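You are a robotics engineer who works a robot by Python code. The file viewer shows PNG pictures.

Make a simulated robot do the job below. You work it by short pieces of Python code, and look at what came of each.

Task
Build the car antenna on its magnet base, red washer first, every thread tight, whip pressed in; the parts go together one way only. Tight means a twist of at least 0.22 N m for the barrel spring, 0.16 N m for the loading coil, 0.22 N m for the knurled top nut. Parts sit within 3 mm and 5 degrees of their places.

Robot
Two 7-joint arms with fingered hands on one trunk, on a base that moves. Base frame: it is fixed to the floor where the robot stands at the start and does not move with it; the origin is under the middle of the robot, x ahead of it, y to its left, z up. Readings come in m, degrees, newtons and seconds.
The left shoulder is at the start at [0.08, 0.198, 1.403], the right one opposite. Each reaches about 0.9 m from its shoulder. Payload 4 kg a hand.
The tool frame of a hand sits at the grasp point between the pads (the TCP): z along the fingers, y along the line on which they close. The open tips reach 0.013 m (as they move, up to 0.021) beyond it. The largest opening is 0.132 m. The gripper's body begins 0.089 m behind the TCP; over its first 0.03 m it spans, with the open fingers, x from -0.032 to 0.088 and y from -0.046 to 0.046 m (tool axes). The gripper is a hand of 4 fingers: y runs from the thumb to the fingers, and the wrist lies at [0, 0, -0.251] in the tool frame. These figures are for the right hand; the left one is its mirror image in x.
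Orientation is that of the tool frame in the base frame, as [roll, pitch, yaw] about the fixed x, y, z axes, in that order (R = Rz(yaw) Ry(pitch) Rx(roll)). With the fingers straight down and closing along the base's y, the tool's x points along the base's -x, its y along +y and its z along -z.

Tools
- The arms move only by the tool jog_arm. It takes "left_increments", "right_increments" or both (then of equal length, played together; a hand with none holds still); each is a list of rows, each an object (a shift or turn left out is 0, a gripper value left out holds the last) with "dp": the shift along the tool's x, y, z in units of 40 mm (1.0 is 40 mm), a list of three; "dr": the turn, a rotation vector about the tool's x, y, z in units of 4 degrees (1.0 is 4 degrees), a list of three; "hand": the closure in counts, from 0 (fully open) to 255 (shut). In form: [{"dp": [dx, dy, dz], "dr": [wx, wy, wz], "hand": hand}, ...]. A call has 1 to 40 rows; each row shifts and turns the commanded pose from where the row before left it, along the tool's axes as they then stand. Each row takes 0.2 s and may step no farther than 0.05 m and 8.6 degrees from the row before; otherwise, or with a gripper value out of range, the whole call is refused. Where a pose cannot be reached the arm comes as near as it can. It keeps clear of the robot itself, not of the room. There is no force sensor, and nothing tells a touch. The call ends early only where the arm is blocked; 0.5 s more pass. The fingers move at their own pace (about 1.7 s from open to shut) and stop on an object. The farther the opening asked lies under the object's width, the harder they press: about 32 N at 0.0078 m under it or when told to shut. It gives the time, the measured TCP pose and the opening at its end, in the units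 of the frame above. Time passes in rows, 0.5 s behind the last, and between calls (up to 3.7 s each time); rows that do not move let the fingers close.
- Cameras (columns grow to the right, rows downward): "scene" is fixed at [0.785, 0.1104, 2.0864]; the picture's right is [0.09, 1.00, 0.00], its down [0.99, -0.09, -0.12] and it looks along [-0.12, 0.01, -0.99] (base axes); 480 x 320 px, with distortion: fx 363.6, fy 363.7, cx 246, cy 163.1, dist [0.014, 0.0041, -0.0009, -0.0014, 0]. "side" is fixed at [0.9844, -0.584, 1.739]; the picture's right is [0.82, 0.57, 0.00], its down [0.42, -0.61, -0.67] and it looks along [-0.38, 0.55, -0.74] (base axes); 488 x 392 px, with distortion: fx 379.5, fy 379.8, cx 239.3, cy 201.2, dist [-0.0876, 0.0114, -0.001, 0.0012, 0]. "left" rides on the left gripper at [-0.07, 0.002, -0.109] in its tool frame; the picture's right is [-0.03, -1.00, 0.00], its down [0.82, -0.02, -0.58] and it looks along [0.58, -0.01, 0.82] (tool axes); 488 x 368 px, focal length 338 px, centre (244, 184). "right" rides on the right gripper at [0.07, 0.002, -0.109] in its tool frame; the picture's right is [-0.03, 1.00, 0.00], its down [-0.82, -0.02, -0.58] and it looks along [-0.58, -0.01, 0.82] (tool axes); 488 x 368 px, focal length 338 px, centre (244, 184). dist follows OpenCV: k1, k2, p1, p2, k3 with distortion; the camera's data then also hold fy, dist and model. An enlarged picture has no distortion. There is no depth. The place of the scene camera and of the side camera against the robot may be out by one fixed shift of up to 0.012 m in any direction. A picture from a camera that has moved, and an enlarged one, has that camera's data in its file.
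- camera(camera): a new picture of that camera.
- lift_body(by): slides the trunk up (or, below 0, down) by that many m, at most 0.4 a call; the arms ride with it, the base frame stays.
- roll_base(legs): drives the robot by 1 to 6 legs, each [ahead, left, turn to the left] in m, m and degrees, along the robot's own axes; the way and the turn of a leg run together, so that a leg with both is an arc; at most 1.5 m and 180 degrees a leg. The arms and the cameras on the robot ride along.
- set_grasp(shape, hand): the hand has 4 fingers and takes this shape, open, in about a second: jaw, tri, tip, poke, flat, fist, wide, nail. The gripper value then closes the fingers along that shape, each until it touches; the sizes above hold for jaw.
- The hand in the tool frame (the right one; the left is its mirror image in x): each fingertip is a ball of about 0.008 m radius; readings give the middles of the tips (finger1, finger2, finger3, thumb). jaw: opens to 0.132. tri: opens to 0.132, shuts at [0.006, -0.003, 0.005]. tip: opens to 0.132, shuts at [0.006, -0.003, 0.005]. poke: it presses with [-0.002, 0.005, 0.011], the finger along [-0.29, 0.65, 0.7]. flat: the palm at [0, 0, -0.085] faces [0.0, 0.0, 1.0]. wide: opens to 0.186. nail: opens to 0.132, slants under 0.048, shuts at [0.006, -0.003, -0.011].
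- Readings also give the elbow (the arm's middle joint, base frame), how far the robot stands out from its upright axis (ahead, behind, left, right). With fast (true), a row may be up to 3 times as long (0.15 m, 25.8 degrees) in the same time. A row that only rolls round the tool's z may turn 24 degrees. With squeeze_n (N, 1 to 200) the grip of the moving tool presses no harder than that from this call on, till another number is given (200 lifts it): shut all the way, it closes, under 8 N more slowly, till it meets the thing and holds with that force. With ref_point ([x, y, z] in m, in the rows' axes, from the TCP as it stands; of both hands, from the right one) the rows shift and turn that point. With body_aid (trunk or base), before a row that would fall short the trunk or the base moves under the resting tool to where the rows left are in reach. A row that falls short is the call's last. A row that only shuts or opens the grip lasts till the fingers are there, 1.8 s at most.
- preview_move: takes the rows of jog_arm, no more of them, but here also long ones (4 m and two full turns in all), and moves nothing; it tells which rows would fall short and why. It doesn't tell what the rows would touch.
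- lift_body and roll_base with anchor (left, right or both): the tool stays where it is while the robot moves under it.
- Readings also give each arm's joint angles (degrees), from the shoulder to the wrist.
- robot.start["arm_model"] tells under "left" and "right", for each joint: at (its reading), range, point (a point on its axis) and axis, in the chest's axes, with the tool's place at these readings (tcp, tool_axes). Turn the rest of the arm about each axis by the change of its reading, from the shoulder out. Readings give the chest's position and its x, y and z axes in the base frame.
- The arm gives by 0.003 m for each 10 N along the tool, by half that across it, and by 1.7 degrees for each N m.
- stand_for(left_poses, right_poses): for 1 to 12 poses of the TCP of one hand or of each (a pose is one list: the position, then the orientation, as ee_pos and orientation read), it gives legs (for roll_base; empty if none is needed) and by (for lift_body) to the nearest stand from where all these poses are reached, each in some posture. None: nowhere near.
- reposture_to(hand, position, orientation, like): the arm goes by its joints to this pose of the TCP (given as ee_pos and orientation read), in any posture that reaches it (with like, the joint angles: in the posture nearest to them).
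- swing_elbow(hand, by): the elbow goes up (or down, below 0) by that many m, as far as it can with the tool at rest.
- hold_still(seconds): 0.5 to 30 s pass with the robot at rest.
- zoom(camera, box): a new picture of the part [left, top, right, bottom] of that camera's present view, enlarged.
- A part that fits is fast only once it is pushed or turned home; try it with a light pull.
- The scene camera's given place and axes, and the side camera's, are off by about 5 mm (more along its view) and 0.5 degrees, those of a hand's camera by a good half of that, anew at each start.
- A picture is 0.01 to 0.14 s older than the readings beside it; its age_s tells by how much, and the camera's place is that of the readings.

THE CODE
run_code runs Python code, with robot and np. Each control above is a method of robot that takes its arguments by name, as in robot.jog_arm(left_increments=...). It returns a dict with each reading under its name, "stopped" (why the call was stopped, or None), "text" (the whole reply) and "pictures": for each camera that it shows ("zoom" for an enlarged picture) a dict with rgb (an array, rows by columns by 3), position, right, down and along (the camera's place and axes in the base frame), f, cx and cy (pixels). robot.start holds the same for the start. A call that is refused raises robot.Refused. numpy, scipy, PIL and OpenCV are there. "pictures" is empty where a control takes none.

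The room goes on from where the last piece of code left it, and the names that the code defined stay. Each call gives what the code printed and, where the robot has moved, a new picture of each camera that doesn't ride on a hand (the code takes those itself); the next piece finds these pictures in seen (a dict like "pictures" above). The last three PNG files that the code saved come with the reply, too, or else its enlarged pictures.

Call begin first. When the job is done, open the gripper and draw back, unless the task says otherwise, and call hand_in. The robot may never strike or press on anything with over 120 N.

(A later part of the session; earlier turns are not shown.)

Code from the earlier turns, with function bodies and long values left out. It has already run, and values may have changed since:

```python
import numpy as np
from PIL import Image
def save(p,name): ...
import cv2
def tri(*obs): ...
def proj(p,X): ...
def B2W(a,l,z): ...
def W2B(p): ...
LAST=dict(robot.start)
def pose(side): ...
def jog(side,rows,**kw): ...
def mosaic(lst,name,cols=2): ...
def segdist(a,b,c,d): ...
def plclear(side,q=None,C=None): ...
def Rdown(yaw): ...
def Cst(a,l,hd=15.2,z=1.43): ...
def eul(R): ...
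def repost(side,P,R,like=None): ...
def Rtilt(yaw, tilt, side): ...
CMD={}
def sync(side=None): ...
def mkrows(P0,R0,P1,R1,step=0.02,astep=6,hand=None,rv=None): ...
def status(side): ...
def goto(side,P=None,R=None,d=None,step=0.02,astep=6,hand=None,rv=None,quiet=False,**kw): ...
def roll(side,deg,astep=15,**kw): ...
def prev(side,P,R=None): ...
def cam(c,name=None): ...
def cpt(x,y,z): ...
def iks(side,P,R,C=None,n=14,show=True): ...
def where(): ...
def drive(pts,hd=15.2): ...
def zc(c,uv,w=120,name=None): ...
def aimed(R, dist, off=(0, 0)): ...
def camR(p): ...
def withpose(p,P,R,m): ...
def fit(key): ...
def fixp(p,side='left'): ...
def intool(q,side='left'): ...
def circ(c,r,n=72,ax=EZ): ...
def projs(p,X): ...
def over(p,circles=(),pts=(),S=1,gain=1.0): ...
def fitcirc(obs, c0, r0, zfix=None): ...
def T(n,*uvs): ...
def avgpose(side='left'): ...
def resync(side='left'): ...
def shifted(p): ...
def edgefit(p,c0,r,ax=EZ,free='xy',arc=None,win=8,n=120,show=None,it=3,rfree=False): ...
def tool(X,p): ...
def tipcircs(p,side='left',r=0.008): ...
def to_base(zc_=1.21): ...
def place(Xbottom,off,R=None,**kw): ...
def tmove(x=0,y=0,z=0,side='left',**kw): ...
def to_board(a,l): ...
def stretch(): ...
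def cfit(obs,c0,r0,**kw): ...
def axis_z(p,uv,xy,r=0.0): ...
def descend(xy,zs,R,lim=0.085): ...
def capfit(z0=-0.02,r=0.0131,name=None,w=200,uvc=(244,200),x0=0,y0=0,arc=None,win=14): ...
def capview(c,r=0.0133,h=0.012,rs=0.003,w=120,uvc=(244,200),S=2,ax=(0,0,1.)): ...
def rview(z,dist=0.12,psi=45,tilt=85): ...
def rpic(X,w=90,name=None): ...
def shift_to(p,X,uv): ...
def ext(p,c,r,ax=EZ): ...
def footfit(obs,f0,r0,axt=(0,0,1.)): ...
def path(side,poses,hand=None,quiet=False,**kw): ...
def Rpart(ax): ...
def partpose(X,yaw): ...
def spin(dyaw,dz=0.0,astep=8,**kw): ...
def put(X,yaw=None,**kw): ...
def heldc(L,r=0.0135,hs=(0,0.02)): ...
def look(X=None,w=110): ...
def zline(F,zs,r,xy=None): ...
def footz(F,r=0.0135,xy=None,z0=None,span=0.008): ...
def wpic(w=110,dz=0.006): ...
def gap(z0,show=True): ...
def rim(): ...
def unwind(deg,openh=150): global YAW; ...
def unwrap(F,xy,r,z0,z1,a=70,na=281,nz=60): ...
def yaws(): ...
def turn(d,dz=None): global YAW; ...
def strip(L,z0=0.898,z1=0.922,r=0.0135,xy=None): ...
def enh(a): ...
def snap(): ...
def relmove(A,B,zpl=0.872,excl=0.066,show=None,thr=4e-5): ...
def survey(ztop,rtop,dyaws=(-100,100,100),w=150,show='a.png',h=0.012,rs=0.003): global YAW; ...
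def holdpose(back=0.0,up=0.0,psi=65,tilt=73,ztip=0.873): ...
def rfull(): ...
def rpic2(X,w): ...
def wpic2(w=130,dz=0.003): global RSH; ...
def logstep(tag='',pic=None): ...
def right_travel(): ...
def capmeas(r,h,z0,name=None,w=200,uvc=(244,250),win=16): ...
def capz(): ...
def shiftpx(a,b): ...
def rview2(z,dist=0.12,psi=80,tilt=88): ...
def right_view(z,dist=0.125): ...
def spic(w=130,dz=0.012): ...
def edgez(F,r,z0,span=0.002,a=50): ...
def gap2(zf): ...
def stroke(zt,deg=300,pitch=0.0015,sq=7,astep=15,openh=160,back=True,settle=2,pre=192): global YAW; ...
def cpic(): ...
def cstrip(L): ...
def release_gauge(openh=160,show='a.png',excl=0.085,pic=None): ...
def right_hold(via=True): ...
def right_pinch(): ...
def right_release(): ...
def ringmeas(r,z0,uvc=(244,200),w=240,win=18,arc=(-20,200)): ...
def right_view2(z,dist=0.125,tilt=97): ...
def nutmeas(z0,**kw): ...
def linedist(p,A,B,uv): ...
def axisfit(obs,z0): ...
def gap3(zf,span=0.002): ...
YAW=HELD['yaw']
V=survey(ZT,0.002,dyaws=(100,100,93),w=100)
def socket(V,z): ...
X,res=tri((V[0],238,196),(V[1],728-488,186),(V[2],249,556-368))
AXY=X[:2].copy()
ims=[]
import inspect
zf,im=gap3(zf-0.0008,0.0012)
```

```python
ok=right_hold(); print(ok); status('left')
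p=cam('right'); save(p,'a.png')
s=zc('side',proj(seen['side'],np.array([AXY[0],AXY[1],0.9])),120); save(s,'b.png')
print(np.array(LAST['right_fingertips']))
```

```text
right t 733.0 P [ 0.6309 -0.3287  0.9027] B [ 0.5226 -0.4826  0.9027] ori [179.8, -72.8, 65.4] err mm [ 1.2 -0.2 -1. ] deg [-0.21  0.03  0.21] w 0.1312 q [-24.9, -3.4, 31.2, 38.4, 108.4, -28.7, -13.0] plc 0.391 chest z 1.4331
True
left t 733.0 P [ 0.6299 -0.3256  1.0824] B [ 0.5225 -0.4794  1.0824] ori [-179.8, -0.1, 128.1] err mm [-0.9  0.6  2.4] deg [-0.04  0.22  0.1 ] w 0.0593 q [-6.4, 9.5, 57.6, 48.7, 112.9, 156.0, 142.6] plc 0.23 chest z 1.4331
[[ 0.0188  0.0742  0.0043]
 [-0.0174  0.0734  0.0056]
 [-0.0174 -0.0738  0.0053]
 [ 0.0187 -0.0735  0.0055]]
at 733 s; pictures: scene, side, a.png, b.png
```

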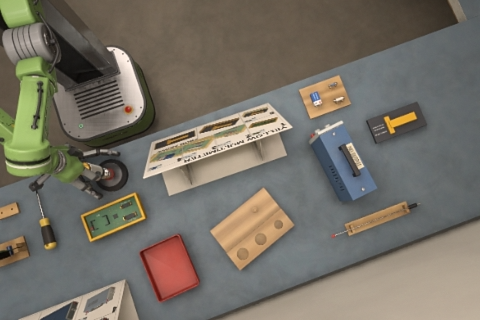

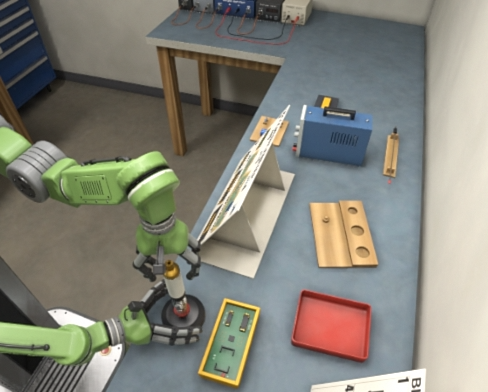

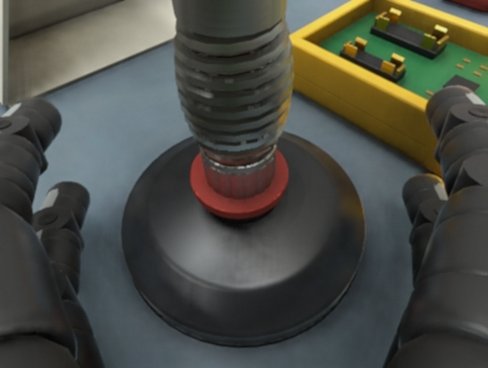

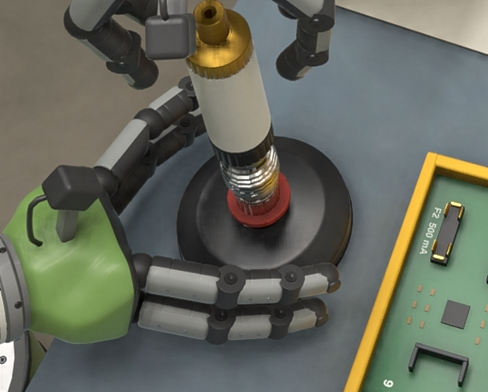

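```python
goto('right',d=[0,0,-0.0122],step=0.004)
def tipsW(side):
    P,R=pose(side); return (R@np.array(LAST[side+'_fingertips']).T).T+P
print(tipsW('right'))
jog('right',[{'hand':45}],squeeze_n=25); jog('right',[{'hand':76}]+[{}]*2); print(LAST['right_width']); r=jog('right',[{'hand':92}]+[{}]*3,squeeze_n=28); print('base pinch',r['right_width'],r['right_fingertips'])
print(tipsW('right')); status('right')
p=cam('right'); save(p,'a.png')
s=zc('side',proj(seen['side'],np.array([AXY[0],AXY[1],0.9])),120); save(s,'b.png')
```

```text
right t 734.1 P [ 0.6306 -0.3289  0.8909] B [ 0.5223 -0.4827  0.8909] ori [179.7, -72.9, 65.4] err mm [ 0.9 -0.4 -0.6] deg [-0.13 -0.04  0.11] w 0.1312 q [-24.8, -0.5, 26.5, 38.6, 112.2, -29.2, -17.0] plc 0.396 chest z 1.4331
[[ 0.7019 -0.3514  0.9077]
 [ 0.6973 -0.3596  0.8727]
 [ 0.5637 -0.2979  0.8726]
 [ 0.5684 -0.2882  0.907 ]]
0.0962
base pinch 0.0913 [[0.018, 0.0512, 0.0041], [-0.0179, 0.0583, 0.0041], [-0.0192, -0.0585, 0.0035], [0.0182, -0.0498, 0.0063]]
[[ 0.6805 -0.3406  0.9073]
 [ 0.6826 -0.3532  0.873 ]
 [ 0.5761 -0.3051  0.8719]
 [ 0.5898 -0.2963  0.9068]]
right t 740.8 P [ 0.6302 -0.3275  0.8913] B [ 0.5223 -0.4813  0.8913] ori [179.9, -72.9, 65.3] err mm [ 0.5  1.  -0.2] deg [-0.1   0.02  0.2 ] w 0.0913 q [-25.1, -0.4, 26.2, 38.6, 112.5, -28.8, -17.3] plc 0.395 chest z 1.4329
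at 741 s; pictures: scene, side, a.png, b.png
```

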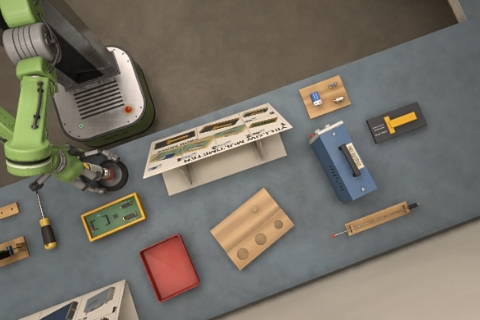

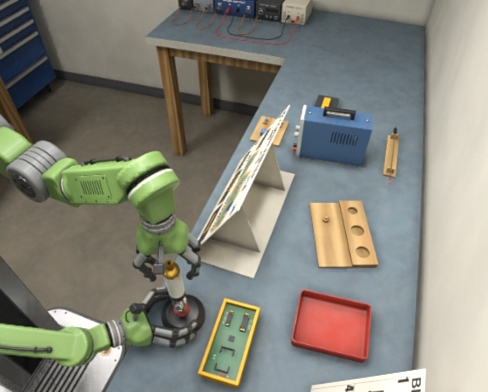

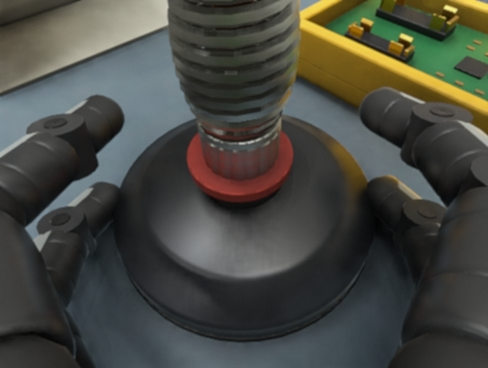

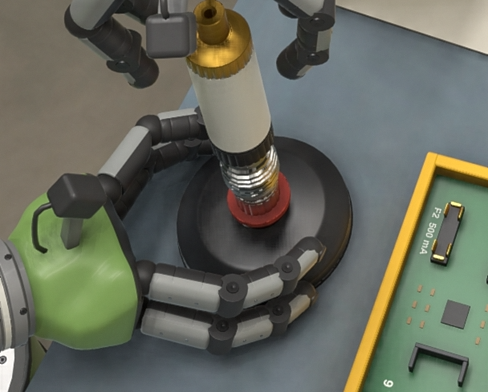

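```python
WTOP=np.array([AXY[0],AXY[1],0.8995])
resync(); goto('left',[AXY[0],AXY[1],1.0795],Rdown(YAW),step=0.006)
jog('left',[{'hand':176}]); jog('left',[{'hand':255}]+[{}]*2,squeeze_n=12)
LOG=[]; logstep('start')
for i in range(5):
    turn(20,dz=-0.001*20/360); logstep('t')
    if np.mean(LOG[-1]['lag'])-np.mean(LOG[0]['lag'])>0.8: break
Image.fromarray(strip(LOG,xy=AXY)).save('a.png')
save(mosaic([l['Lz'] for l in LOG]),'b.png') if False else None
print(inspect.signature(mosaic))
```

```text
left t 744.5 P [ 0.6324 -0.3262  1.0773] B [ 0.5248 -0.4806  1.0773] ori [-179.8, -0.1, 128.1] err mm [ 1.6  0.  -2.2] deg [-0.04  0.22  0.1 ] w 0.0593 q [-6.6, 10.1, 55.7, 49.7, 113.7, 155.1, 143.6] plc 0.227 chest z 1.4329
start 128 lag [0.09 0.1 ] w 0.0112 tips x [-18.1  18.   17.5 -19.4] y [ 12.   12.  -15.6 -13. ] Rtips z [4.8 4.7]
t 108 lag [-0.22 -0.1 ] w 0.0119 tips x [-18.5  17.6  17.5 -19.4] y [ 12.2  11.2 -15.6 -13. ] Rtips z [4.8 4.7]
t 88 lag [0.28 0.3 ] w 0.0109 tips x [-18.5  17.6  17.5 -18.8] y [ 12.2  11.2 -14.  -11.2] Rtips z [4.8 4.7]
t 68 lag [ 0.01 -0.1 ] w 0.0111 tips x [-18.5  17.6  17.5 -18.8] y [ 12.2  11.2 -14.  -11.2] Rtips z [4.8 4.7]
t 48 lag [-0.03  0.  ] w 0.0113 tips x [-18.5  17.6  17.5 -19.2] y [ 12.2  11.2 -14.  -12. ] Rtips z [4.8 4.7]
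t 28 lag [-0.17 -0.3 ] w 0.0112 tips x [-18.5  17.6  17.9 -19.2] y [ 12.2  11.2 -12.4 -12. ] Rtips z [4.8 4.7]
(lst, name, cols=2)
at 756 s; pictures: scene, side, a.png
```

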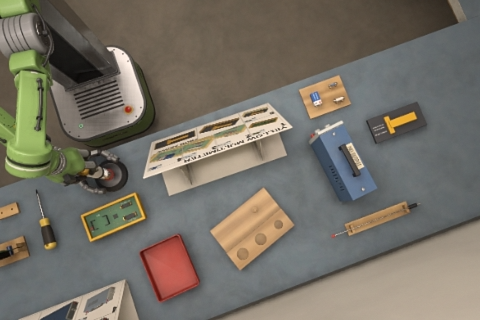

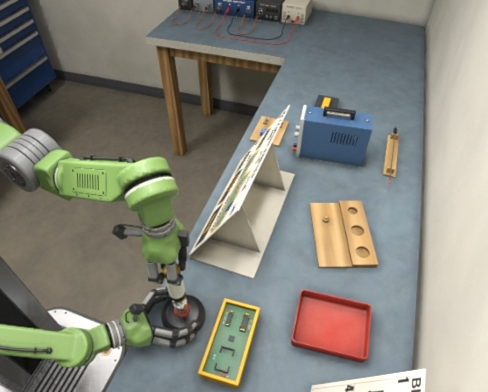

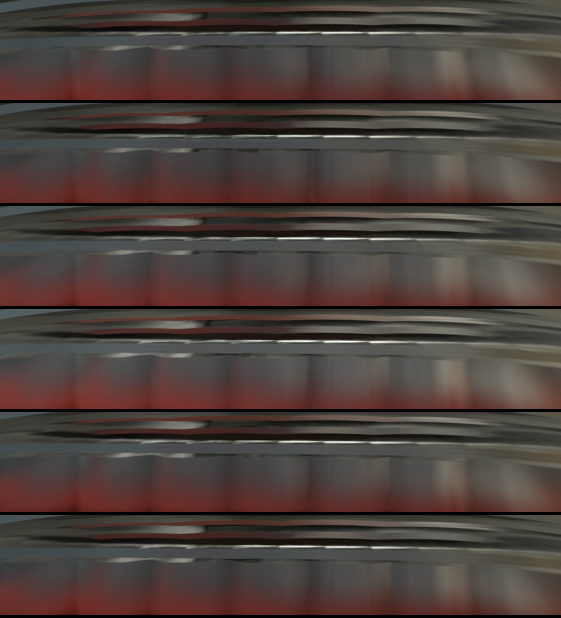

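```python
L0=LOG[:]
for i in range(6):
    turn(20,dz=-0.001*20/360); logstep('t')
    if np.mean(LOG[-1]['lag'])>0.6: break
Image.fromarray(strip(LOG[5:],xy=AXY)).save('a.png')
mosaic([LOG[i]['Lz'] for i in (0,5,-2,-1)],'b.png')
```

```text
t 8 lag [-0.11  0.  ] w 0.0115 tips x [-18.5  17.6  17.9 -19.6] y [ 12.2  11.2 -12.4 -11.3] Rtips z [4.8 4.7]
t -12 lag [-0.03  0.2 ] w 0.0115 tips x [-18.5  17.6  17.9 -19.6] y [ 12.2  11.2 -12.4 -11.3] Rtips z [4.8 4.7]
t -32 lag [-0.15 -0.1 ] w 0.0108 tips x [-18.5  17.6  17.9 -19.6] y [ 12.2  11.2 -12.4 -11.3] Rtips z [4.8 4.7]
t -52 lag [0.1 0.1] w 0.0107 tips x [-18.5  18.   17.9 -19.6] y [ 12.2  10.8 -12.4 -11.3] Rtips z [3.7 4.7]
t -72 lag [-0.19 -0.1 ] w 0.0113 tips x [-18.5  18.   17.9 -19.6] y [ 12.2  10.8 -12.4 -11.3] Rtips z [3.7 4.7]
t -92 lag [-0.09  0.  ] w 0.0113 tips x [-18.5  17.4  17.9 -19.6] y [ 12.2  10.7 -12.4 -11.3] Rtips z [3.7 4.7]
Traceback (most recent call last):
  File "code130", line 6, in <module>
    mosaic([LOG[i]['Lz'] for i in (0,5,-2,-1)],'b.png')
    ~~~~~~^^^^^^^^^^^^^^^^^^^^^^^^^^^^^^^^^^^^^^^^^^^^^
  File "code8", line 20, in mosaic
    H=max(i.shape[0] for i in lst); W=max(i.shape[1] for i in lst); rows=(len(lst)+cols-1)//cols
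  File "code8", line 20, in <genexpr>
    H=max(i.shape[0] for i in lst); W=max(i.shape[1] for i in lst); rows=(len(lst)+cols-1)//cols
          ^^^^^^^
AttributeError: 'dict' object has no attribute 'shape'
at 767 s; pictures: scene, side, a.png
```

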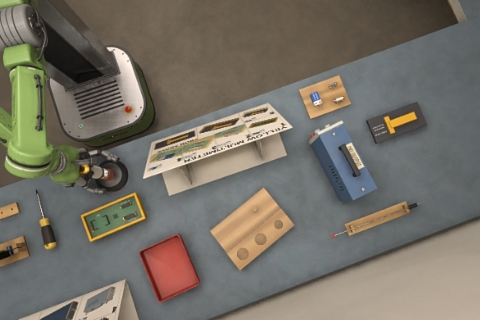

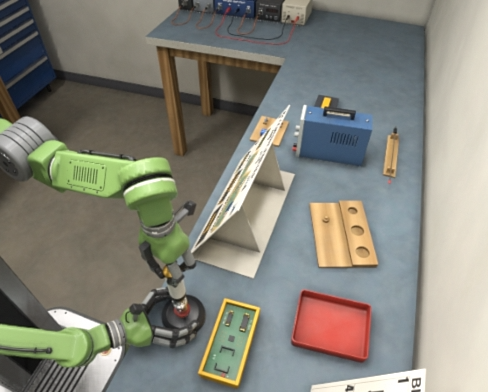

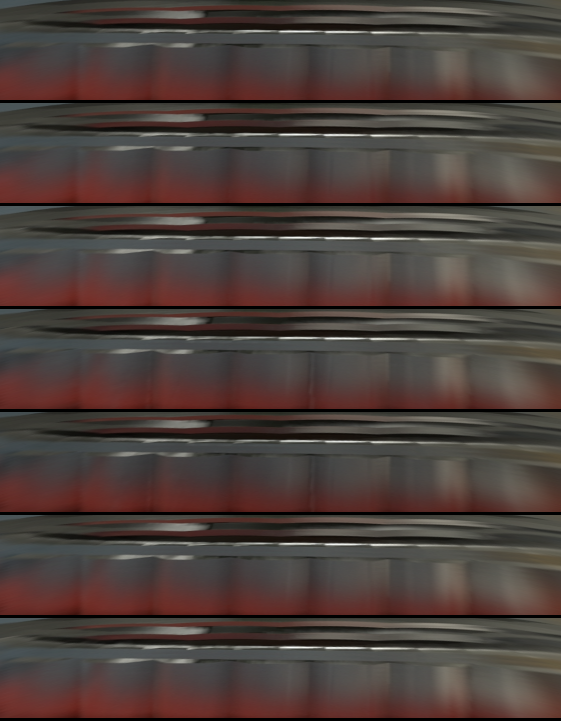

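```python
mosaic([LOG[i]['Lz']['rgb'] for i in (0,3,5,8,-2,-1)],'b.png',cols=3)
```

```text
at 767 s; pictures: b.png
```

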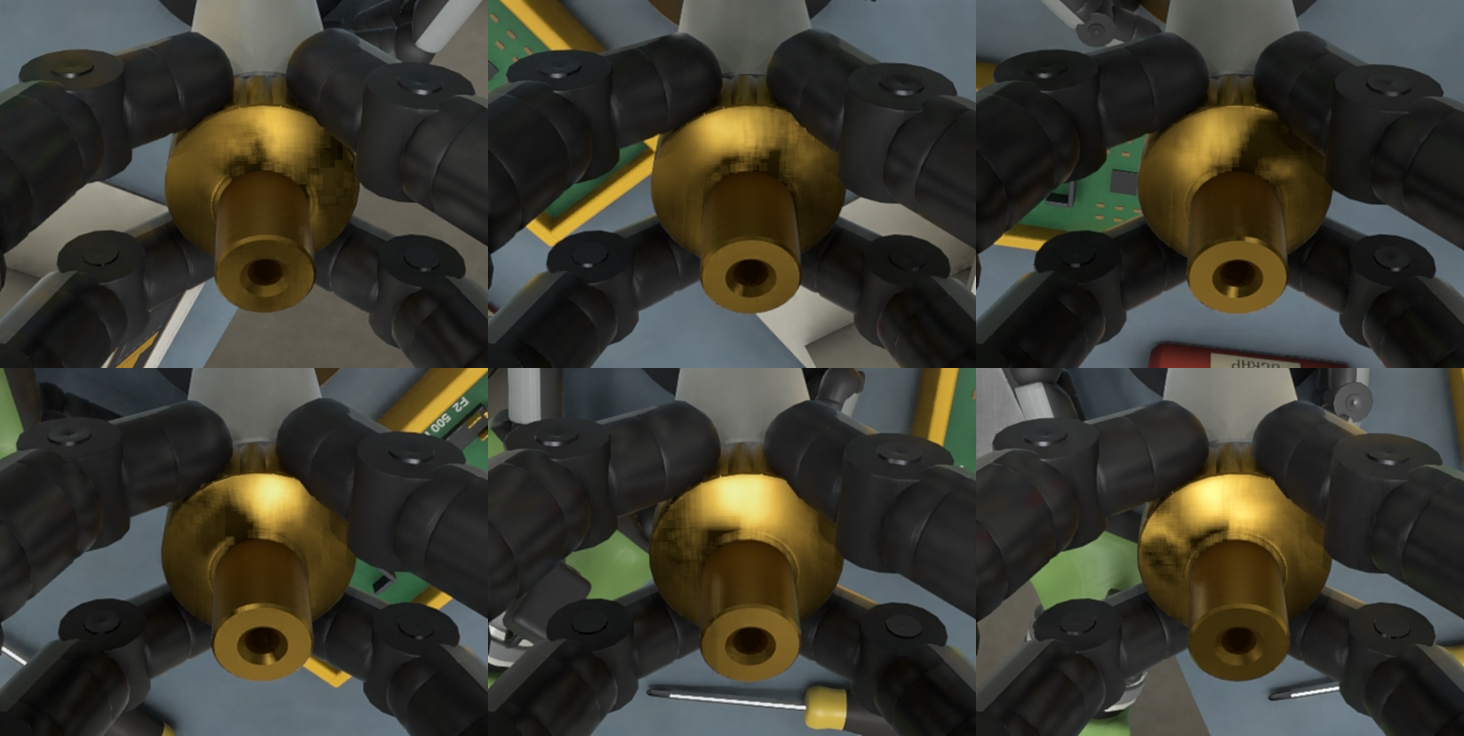

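```python
for i in range(2):
    turn(25,dz=-0.001*25/360); logstep('t')
    if np.mean(LOG[-1]['lag'])>0.6: break
unwind(128-YAW,140); print(YAW)
resync(); goto('left',[AXY[0],AXY[1],1.0795],Rdown(YAW),step=0.006)
jog('left',[{'hand':176}]); jog('left',[{'hand':255}]+[{}]*2,squeeze_n=15)
L1=LOG[:]; LOG=[]; logstep('start')
for i in range(6):
    turn(15,dz=-0.001*15/360); logstep('t')
    if np.mean(LOG[-1]['lag'])>0.5: break
Image.fromarray(strip(LOG,xy=AXY)).save('a.png')
mosaic([l['Lz']['rgb'][0:200,120:420] for l in LOG],'b.png',cols=4)
```

```text
t -117 lag [-0.12  0.1 ] w 0.0107 tips x [-18.5  17.4  17.9 -19.6] y [ 12.2  10.7 -12.4 -11.3] Rtips z [3.7 4.7]
t -142 lag [-0.05  0.  ] w 0.0107 tips x [-18.5  17.8  17.9 -19.6] y [ 12.2  11.7 -12.4 -11.3] Rtips z [3.7 4.7]
128
left t 779.7 P [ 0.6312 -0.327   1.0806] B [ 0.5234 -0.4811  1.0806] ori [180.0, 0.1, 127.7] err mm [ 0.4 -0.8  1.1] deg [-0.08 -0.06 -0.3 ] w 0.0596 q [-6.5, 9.1, 57.9, 48.6, 114.3, 154.7, 143.6] plc 0.23 chest z 1.4328
start 128 lag [-0.35 -0.3 ] w 0.0126 tips x [-17.6  18.8  18.7 -19.5] y [ 13.9   7.7  -7.7 -14.3] Rtips z [4.  4.7]
t 113 lag [0.15 0.2 ] w 0.0131 tips x [-17.6  17.6  17.9 -19.8] y [ 13.9   7.3  -8.  -15. ] Rtips z [4.  4.7]
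t 98 lag [-0.12 -0.1 ] w 0.0137 tips x [-17.6  17.6  17.8 -18.8] y [ 13.9   7.3  -8.1 -14.3] Rtips z [3.9 4.7]
t 83 lag [0.05 0.1 ] w 0.0135 tips x [-17.9  17.6  17.8 -18.8] y [ 14.7   7.3  -7.4 -14.3] Rtips z [3.9 4.7]
t 68 lag [0.48 0.3 ] w 0.0126 tips x [-18.6  17.6  17.8 -18.8] y [ 15.2   7.3  -7.4 -14.3] Rtips z [3.9 4.7]
t 53 lag [0.37 0.4 ] w 0.0129 tips x [-18.6  17.6  17.8 -19.5] y [ 15.2   7.3  -7.4 -12.9] Rtips z [3.9 4.7]
t 38 lag [0.3 0.3] w 0.0129 tips x [-18.6  18.   18.4 -19.5] y [ 15.2   6.2  -7.8 -12.9] Rtips z [3.9 4.7]
at 792 s; pictures: scene, side, a.png, b.png
```

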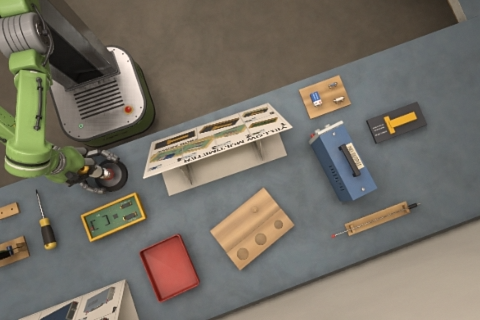

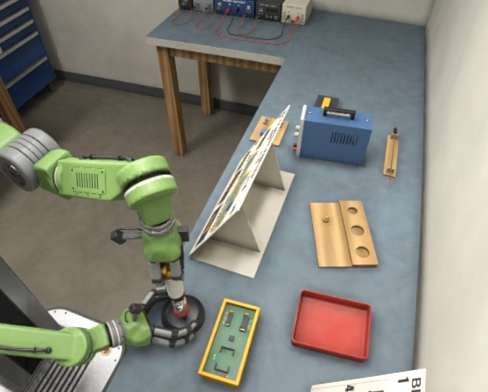

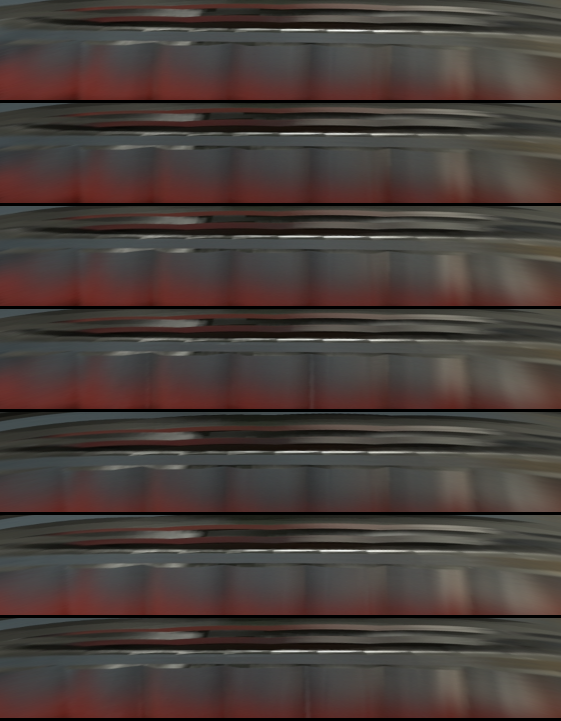

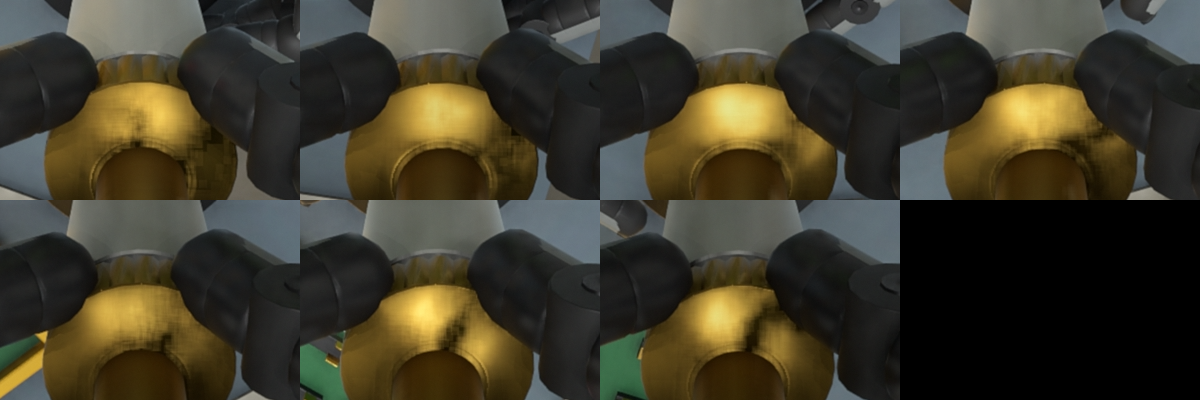

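```python
Fa,Fb=release_gauge(140,pic=wpic2)
unwind(30,140); print(YAW)
resync(); goto('left',[AXY[0],AXY[1],1.0785],Rdown(YAW),step=0.006)
jog('left',[{'hand':176}]); jog('left',[{'hand':255}]+[{}]*2,squeeze_n=25)
L2=LOG[:]; LOG=[]; logstep('start')
for i in range(5):
    turn(5,dz=0); logstep('t')
    if np.mean(LOG[-1]['lag'])-np.mean(LOG[0]['lag'])>0.9: break
Image.fromarray(strip(LOG,xy=AXY)).save('c.png')
mosaic([l['Lz']['rgb'][0:200,120:420] for l in LOG],'b.png',cols=3)
```

```text
yaw readings [38.3 38.3] [37.98 37.9 ] => torque 0.21
turn deg [ 0.169  0.219 -0.346] shift mm [-0.88  0.36  1.84] n 95 / 115 tiles [0, 1, 3, 4, 5] sd yaw 0.012 => torque 0.203
68
left t 799.9 P [ 0.63   -0.3259  1.0786] B [ 0.5225 -0.4797  1.0786] ori [180.0, -0.2, 68.1] err mm [-0.8  0.3  0.1] deg [ 0.19 -0.07  0.1 ] w 0.0596 q [-6.5, 6.2, 66.9, 38.7, 121.7, 145.4, 91.6] plc 0.228 chest z 1.4338
start 68 lag [0.01 0.1 ] w 0.0165 tips x [-17.8  18.5  18.2 -17.5] y [ 20.5   9.9  -9.4 -18.3] Rtips z [3.9 4.7]
t 63 lag [0.01 0.1 ] w 0.0137 tips x [-18.2  18.1  17.3 -18.6] y [ 18.3   1.6  -4.8 -13.3] Rtips z [3.9 4.7]
t 58 lag [0.11 0.1 ] w 0.0123 tips x [-18.2  17.2  17.3 -19.6] y [ 18.3   1.3  -4.8 -12. ] Rtips z [4.2 4.7]
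t 53 lag [0.22 0.3 ] w 0.0121 tips x [-18.   17.2  17.3 -19.6] y [ 17.    1.3  -4.8 -12. ] Rtips z [3.8 4.7]
t 48 lag [0.56 0.5 ] w 0.0119 tips x [-18.   18.6  17.9 -20. ] y [ 17.    0.3  -5.5 -11.6] Rtips z [4.2 4.7]
t 43 lag [0.42 0.4 ] w 0.0118 tips x [-18.   18.6  18.  -20. ] y [ 17.    0.3  -5.9 -11.6] Rtips z [4.2 4.7]
at 808 s; pictures: scene, side, a.png, c.png, b.png
```

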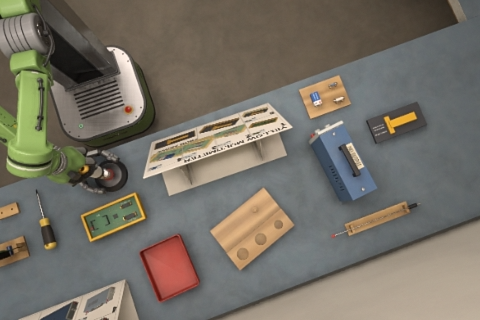

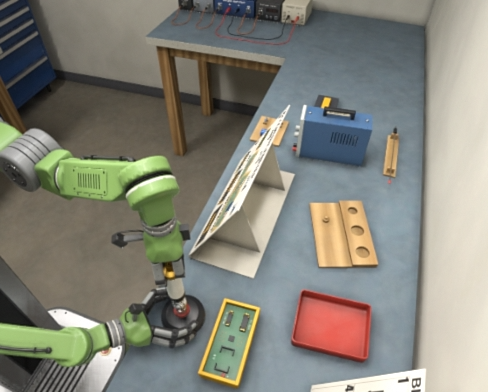

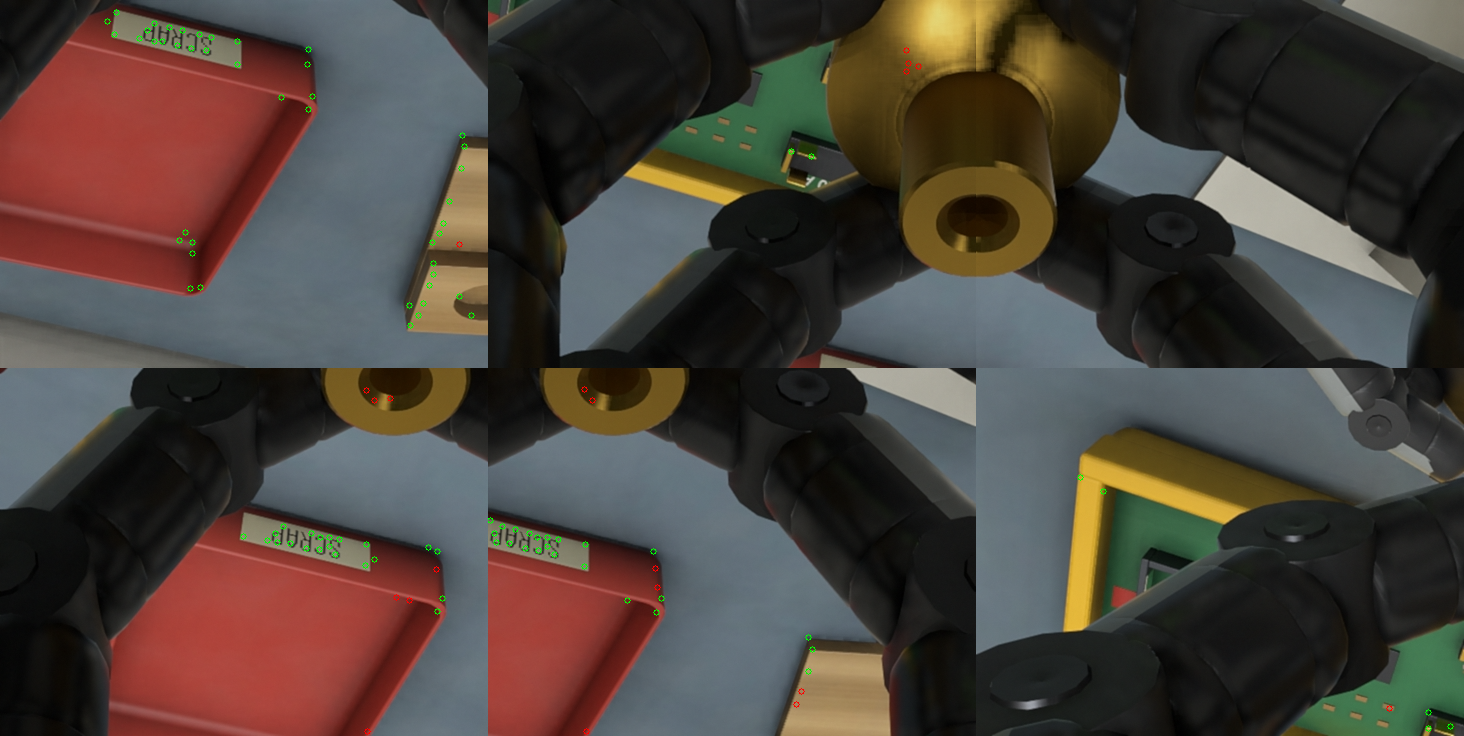

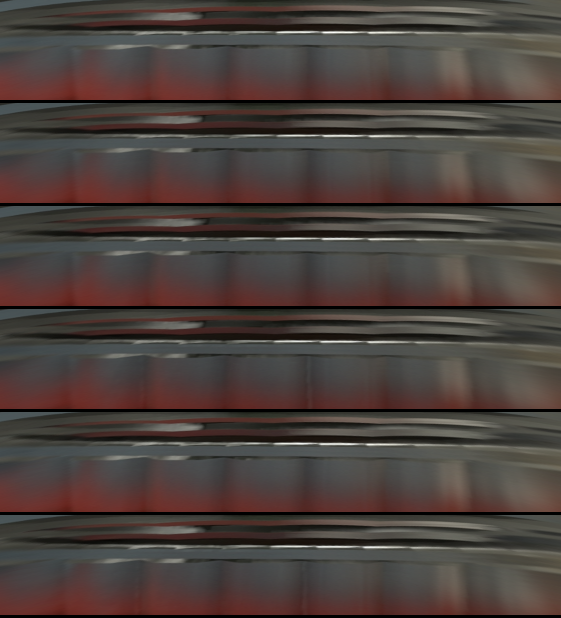

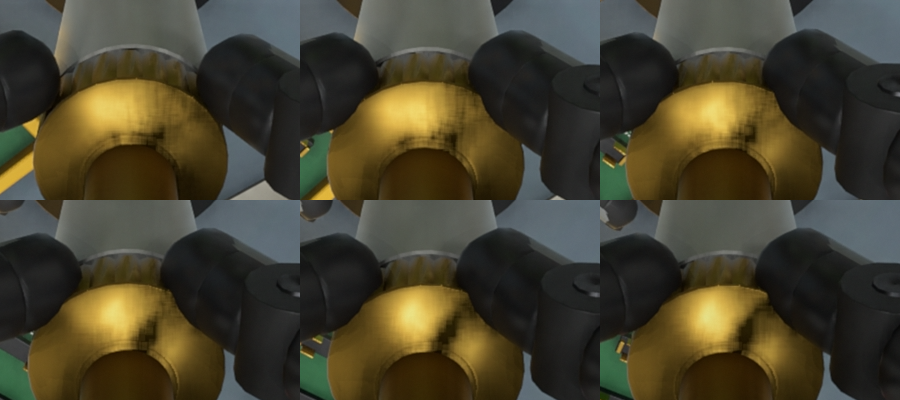

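```python
for i in range(3):
    turn(5,dz=0); logstep('t')
    if np.mean(LOG[-1]['lag'])>0.8: break
Fa,Fb=release_gauge(140,pic=wpic2,show=None)
LOG.append(dict(LOG[-1],F=Fb))
Image.fromarray(strip(LOG[4:],xy=AXY)).save('c.png')
mosaic([cv2.resize(l['Lz']['rgb'][20:120,200:340],None,fx=3,fy=3,interpolation=cv2.INTER_CUBIC) for l in LOG[3:-1]],'b.png',cols=3)
```

```text
t 38 lag [0.84 0.8 ] w 0.0118 tips x [-18.   18.6  18.  -20. ] y [ 17.    0.3  -5.9 -11.6] Rtips z [4.5 4.7]
yaw readings [38.9 38.8] [37.9 38. ] => torque 0.53
turn deg [ 0.144  0.256 -0.869] shift mm [-0.74 -0.12  0.86] n 66 / 95 tiles [0, 1, 3, 4, 5] sd yaw 0.018 => torque 0.511
at 814 s; pictures: scene, side, c.png, b.png
```

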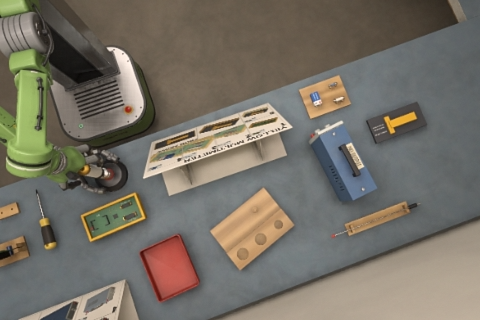

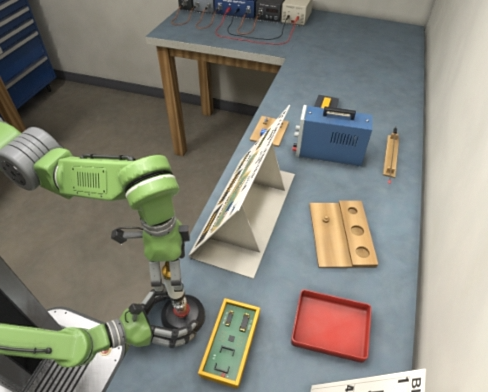

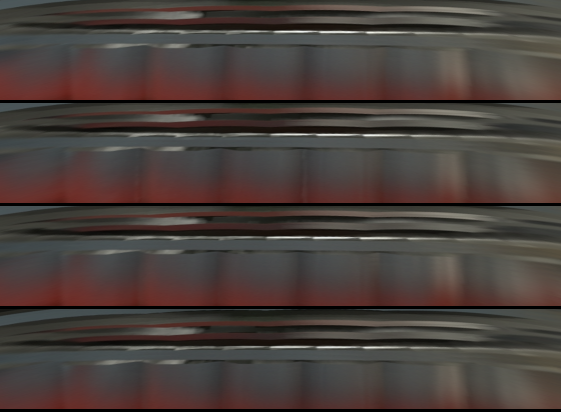

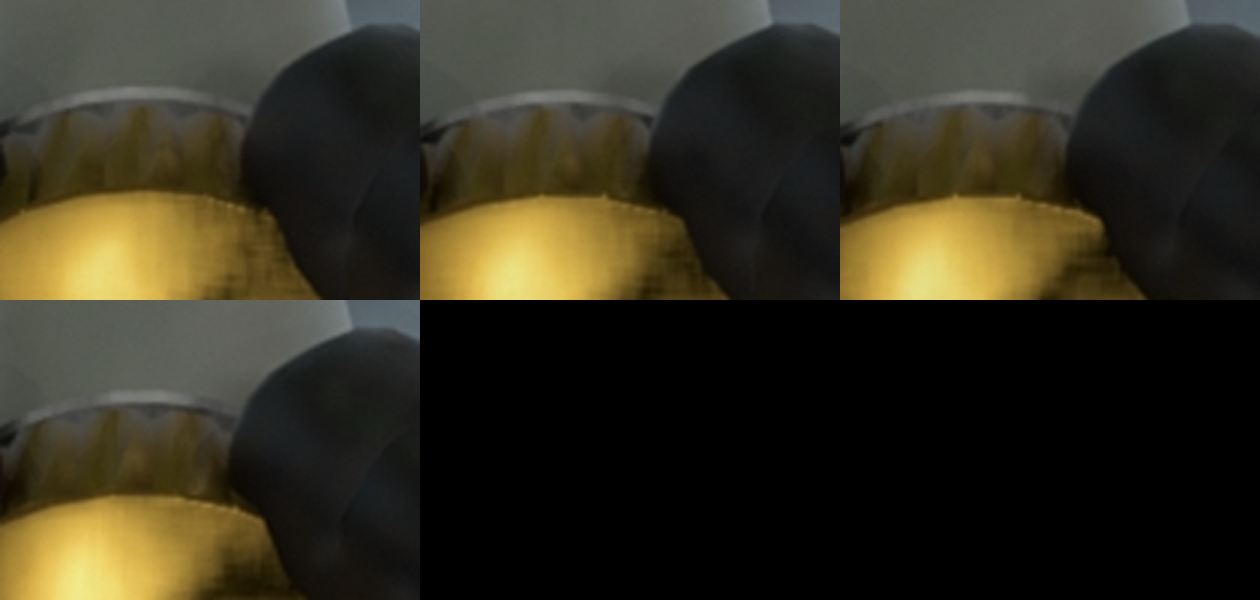

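```python
resync(); goto('left',d=[0,0,0.055],step=0.012)
jog('right',[{'hand':60}]); jog('right',[{'hand':0}]); sync('right')
ok=goto('right',d=[0,0,0.016],step=0.006,quiet=True)
ok=ok and goto('right',*holdpose(0.10,0.035),step=0.015,quiet=True)
ok=ok and goto('right',B2W(0.50,-0.70,1.05),Rtilt(70,78,'right'),step=0.02)
print(ok); print({k:v for k,v in LAST.items() if k not in('pictures','text')})
save(cam('right'),'a.png'); save(cam('left'),'b.png')
```

```text
left t 817.8 P [ 0.6299 -0.327   1.1331] B [ 0.5221 -0.4807  1.1331] ori [-180.0, 0.2, 38.0] err mm [-0.3 -0.7 -1.1] deg [ 0.04 -0.04  0.05] w 0.0594 q [-6.5, 8.3, 80.8, 23.8, 119.2, 148.8, 58.7] plc 0.265 chest z 1.4334
right t 826.4 P [ 0.6652 -0.5441  1.0489] B [ 0.4993 -0.6995  1.0489] ori [180.0, -77.8, 69.8] err mm [-0.8  0.3 -1.1] deg [-0.19  0.07 -0.2 ] w 0.1314 q [14.0, -33.1, 66.2, 50.9, 102.2, -80.5, 21.2] plc 0.563 chest z 1.4337
True
{'stopped': None, 'time_s': 826.4, 'left_ee_pos': [0.6306, -0.3271, 1.133], 'left_orientation': [-180.0, 0.2, 38.0], 'left_width': 0.0594, 'left_shape': 'jaw', 'left_fingertips': [[-0.0177, 0.0377, 0.005], [0.018, 0.0385, 0.0048], [0.018, -0.0374, 0.0052], [-0.0197, -0.0383, 0.0052]], 'left_joint angles': [-6.4, 8.4, 80.7, 23.8, 119.3, 148.8, 58.7], 'left_elbow': [0.3367, -0.3719, 1.2996], 'right_ee_pos': [0.6652, -0.5441, 1.0489], 'right_orientation': [180.0, -77.8, 69.8], 'right_width': 0.1314, 'right_shape': 'jaw', 'right_fingertips': [[0.0181, 0.0741, 0.005], [-0.0179, 0.0733, 0.0053], [-0.0182, -0.0737, 0.0045], [0.0184, -0.074, 0.0057]], 'right_joint angles': [14.0, -33.1, 66.2, 50.9, 102.2, -80.5, 21.2], 'right_elbow': [0.2788, -0.7786, 1.1711], 'trunk travel left (down, up)': [-0.842, -0.003], 'robot x, y, heading': [0.1206, -0.6107, 14.8], 'stands out': [0.629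, 0.275, 0.275, 0.334], 'chest position': [0.1228, -0.6081, 1.4337], 'chest axes': [[0.9665, 0.2566, -0.0022], [-0.2566, 0.9665, 0.0003], [0.0022, 0.0003, 1.0]], 'arm_model': {'left': {'at': [-1.81, -39.47, 95.11, 62.42, 105.82, 163.86, -162.37], 'range': [[-107.0, 107.0], [-66.0, 124.0], [-26.0, 95.0], [2.0, 147.0], [-164.0, 164.0], [-164.0, 164.0], [-172.0, 172.0]], 'point': [[0.0783, 0.1974, 0.1003], [0.0784, 0.1974, 0.0002], [-0.0282, 0.2008, -0.1295], [0.1308, 0.1958, -0.1944], [0.2338, 0.1925, -0.1801], [0.4167, 0.1867, -0.0823], [0.4168, 0.1867, -0.1523]], 'axis': [[-0.0012, -0.0001, 1.0], [-0.0316, -0.9995, -0.0001], [-0.0316, -0.9995, -0.0001], [-0.0316, -0.9995, -0.0001], [-0.8814, 0.028, -0.4715], [-0.826, 0.2623, 0.4989], [-0.0016, -0.0001, 1.0]], 'slides': [False, False, False, False, False, False, False], 'tcp': [0.4171, 0.1868, -0.3336], 'tool_axes': [[-1.0, 0.0001, -0.0016], [0.0001, 1.0, 0.0001], [0.0016, 0.0001, -1.0]]}, 'right': {'at': [-12.6, -39.87, 66.39, 88.96, 113.89, 155.06, 36.5], 'range': [[-107.0, 107.0], [-66.0, 124.0], [-26.0, 95.0], [2.0, 147.0], [-164.0, 164.0], [-164.0, 164.0], [-172.0, 172.0]], 'point': [[0.0783, -0.1976, 0.1003], [0.0784, -0.1976, 0.0002], [-0.0265, -0.2211, -0.1288], [0.0783, -0.1977, -0.2629], [0.1794, -0.1751, -0.2533], [0.3621, -0.1342, -0.1638], [0.3622, -0.1342, -0.2338]], 'axis': [[0.0012, 0.0001, -1.0], [0.2182, -0.9759, 0.0002], [0.2182, -0.9759, 0.0002], [0.2182, -0.9759, 0.0002], [0.8805, 0.1969, 0.4312], [0.6971, 0.5151, -0.4987], [0.0015, 0.0008, -1.0]], 'slides': [False, False, False, False, False, False, False], 'tcp': [0.3625, -0.134, -0.4151], 'tool_axes': [[-1.0, 0.0004, -0.0015], [0.0004, 1.0, 0.0008], [0.0015, 0.0008, -1.0]]}}, "right joints allow a turn about the tool's z of": [160.0, -200.0], "left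 joints allow a turn about the tool's z of": [240.0, -120.0], 'right hand out of reach, approached as far as the arm can': 'row 1', 'left hand out of reach, approached as far as the arm can': 'row 1', 'stopped in row 12 (right hand)': "the arm was blocked (arm near the robot's body); the commanded pose is now the measured one", 'stopped in row 1 (right hand)': "the arm was blocked (arm near the robot's body); the commanded pose is now the measured one", 'stopped in row 7 (right hand)': "the arm was blocked (arm near the robot's body); the commanded pose is now the measured one"}
at 826 s; pictures: scene, side, a.png, b.png
```

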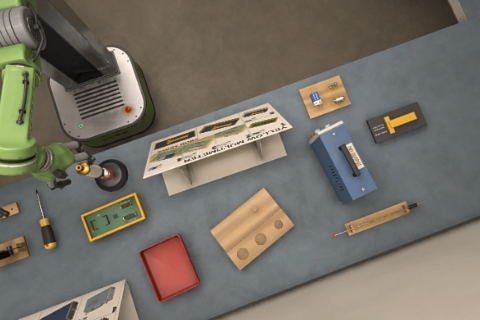

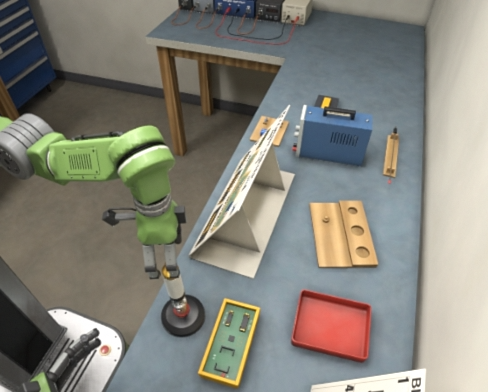

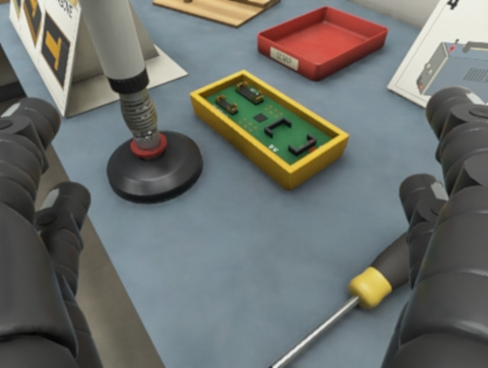

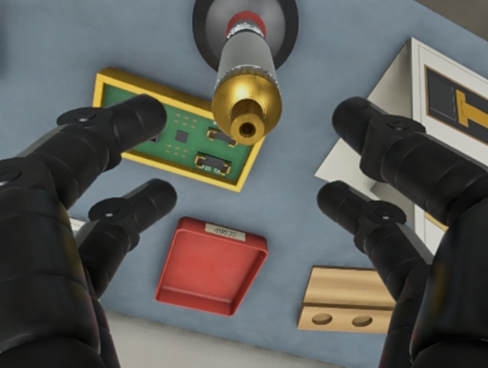

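```python
V=survey(1.104,0.0078,dyaws=(60,-100,-100),w=70)
mosaic([v['rgb'] for v in V],'a.png',cols=3); print(YAW)
for v in V: print(proj(v,np.array([AXY[0],AXY[1],1.104])))
```

```text
-102
[247.2381 186.0416]
[243.6727 183.7417]
[241.5948 184.3012]
at 830 s; pictures: scene, side, a.png
```

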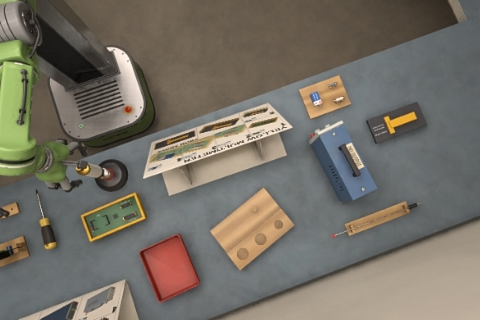

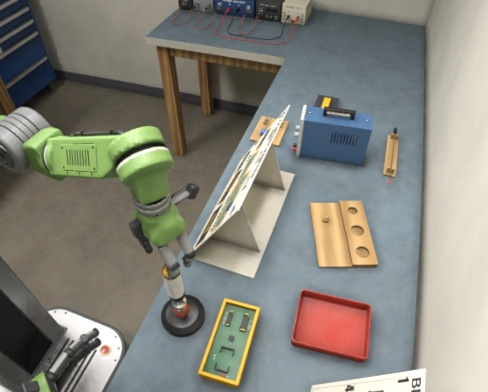

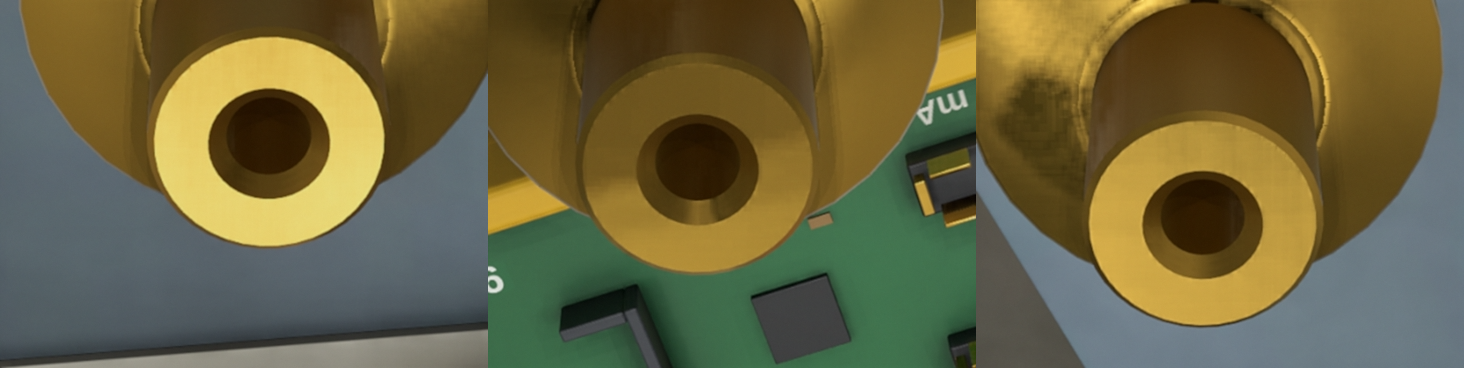

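```python
X,res=tri((V[0],269,143),(V[1],698-488,169),(V[2],1203-976,224)); print(X,res)
for v,u in zip(V,[(269,143),(210,169),(227,224)]):
    d=np.linalg.norm(X-v['position']); print('mm/px',d/v['f']*1000, 'top r',115*d/v['f']*1000,'cham',60.5*d/v['f']*1000,'hole',42*d/v['f']*1000)
SOCK=X.copy()
roll('left',-(15.2-YAW),astep=20); YAW=15.2
s=cam('scene'); save(zc('scene',(378,218),130),'a.png'); save(zc('side',(370,150),130),'b.png')
print(W2B(np.array([0.818,0.653,0.892])),W2B(np.array([0.892,0.385,0.889])),W2B(np.array([0.811,0.681,0.889])))
print(robot.start['text'][:3000])
```

```text
[ 0.6296 -0.3289  1.1036] [0.0004 0.0005 0.0004]
mm/px 0.06587716606141347 top r 7.57587409706255 cham 3.9855685467155157 hole 2.766840974579366
mm/px 0.06571568819182243 top r 7.5573041420595795 cham 3.9757991356052576 hole 2.760058904056542
mm/px 0.06661341186364703 top r 7.660542364319406 cham 4.030111417750645 hole 2.797763298273175
left t 832.7 P [ 0.6308 -0.3262  1.134 ] B [ 0.5232 -0.4802  1.134 ] ori [-180.0, 0.1, 15.0] err mm [ 0.6  0.1 -0.2] deg [ 0.13 -0.1  -0.15] w 0.0594 q [-6.4, 9.1, 79.9, 25.2, 116.7, 151.7, 33.3] plc 0.265 chest z 1.4265
[0.9606 0.4157 0.892 ] [0.9617 0.1377 0.889 ] [0.9612 0.4445 0.889 ]
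time_s: 0.0
left_ee_pos: [0.4188, 0.1875, 1.068]
left_orientation: [180.0, 0.0, 180.0]
left_width: 0.1319
left_shape: jaw
left_fingertips: [[-0.0188, 0.0739, 0.0051], [0.0183, 0.0734, 0.0052], [0.0178, -0.0741, 0.005], [-0.0185, -0.0746, 0.0051]]
left_joint angles: [-1.8, -39.5, 95.1, 62.4, 105.8, 163.9, -162.4]
left_elbow: [0.1315, 0.1953, 1.2114]
right_ee_pos: [0.3643, -0.1337, 0.9865]
right_orientation: [180.0, 0.1, 180.0]
right_width: 0.1317
right_shape: jaw
right_fingertips: [[0.0174, 0.0735, 0.0054], [-0.0183, 0.0741, 0.0054], [-0.0179, -0.0738, 0.0052], [0.0183, -0.0739, 0.005]]
right_joint angles: [-12.6, -39.9, 66.4, 89.0, 113.9, 155.1, 36.5]
right_elbow: [0.0833, -0.1981, 1.1422]
trunk travel left (down, up): [-0.813, 0.027]
robot x, y, heading: [-0.0034, -0.0012, 0.1]
stands out: [0.514, 0.275, 0.275, 0.285]
chest position: [0.0025, 0.0013, 1.4033]
chest axes: [[1.0, 0.0, -0.0012], [0.0, 1.0, -0.0001], [0.0012, 0.0001, 1.0]]
at 833 s; pictures: scene, side, a.png, b.png
```

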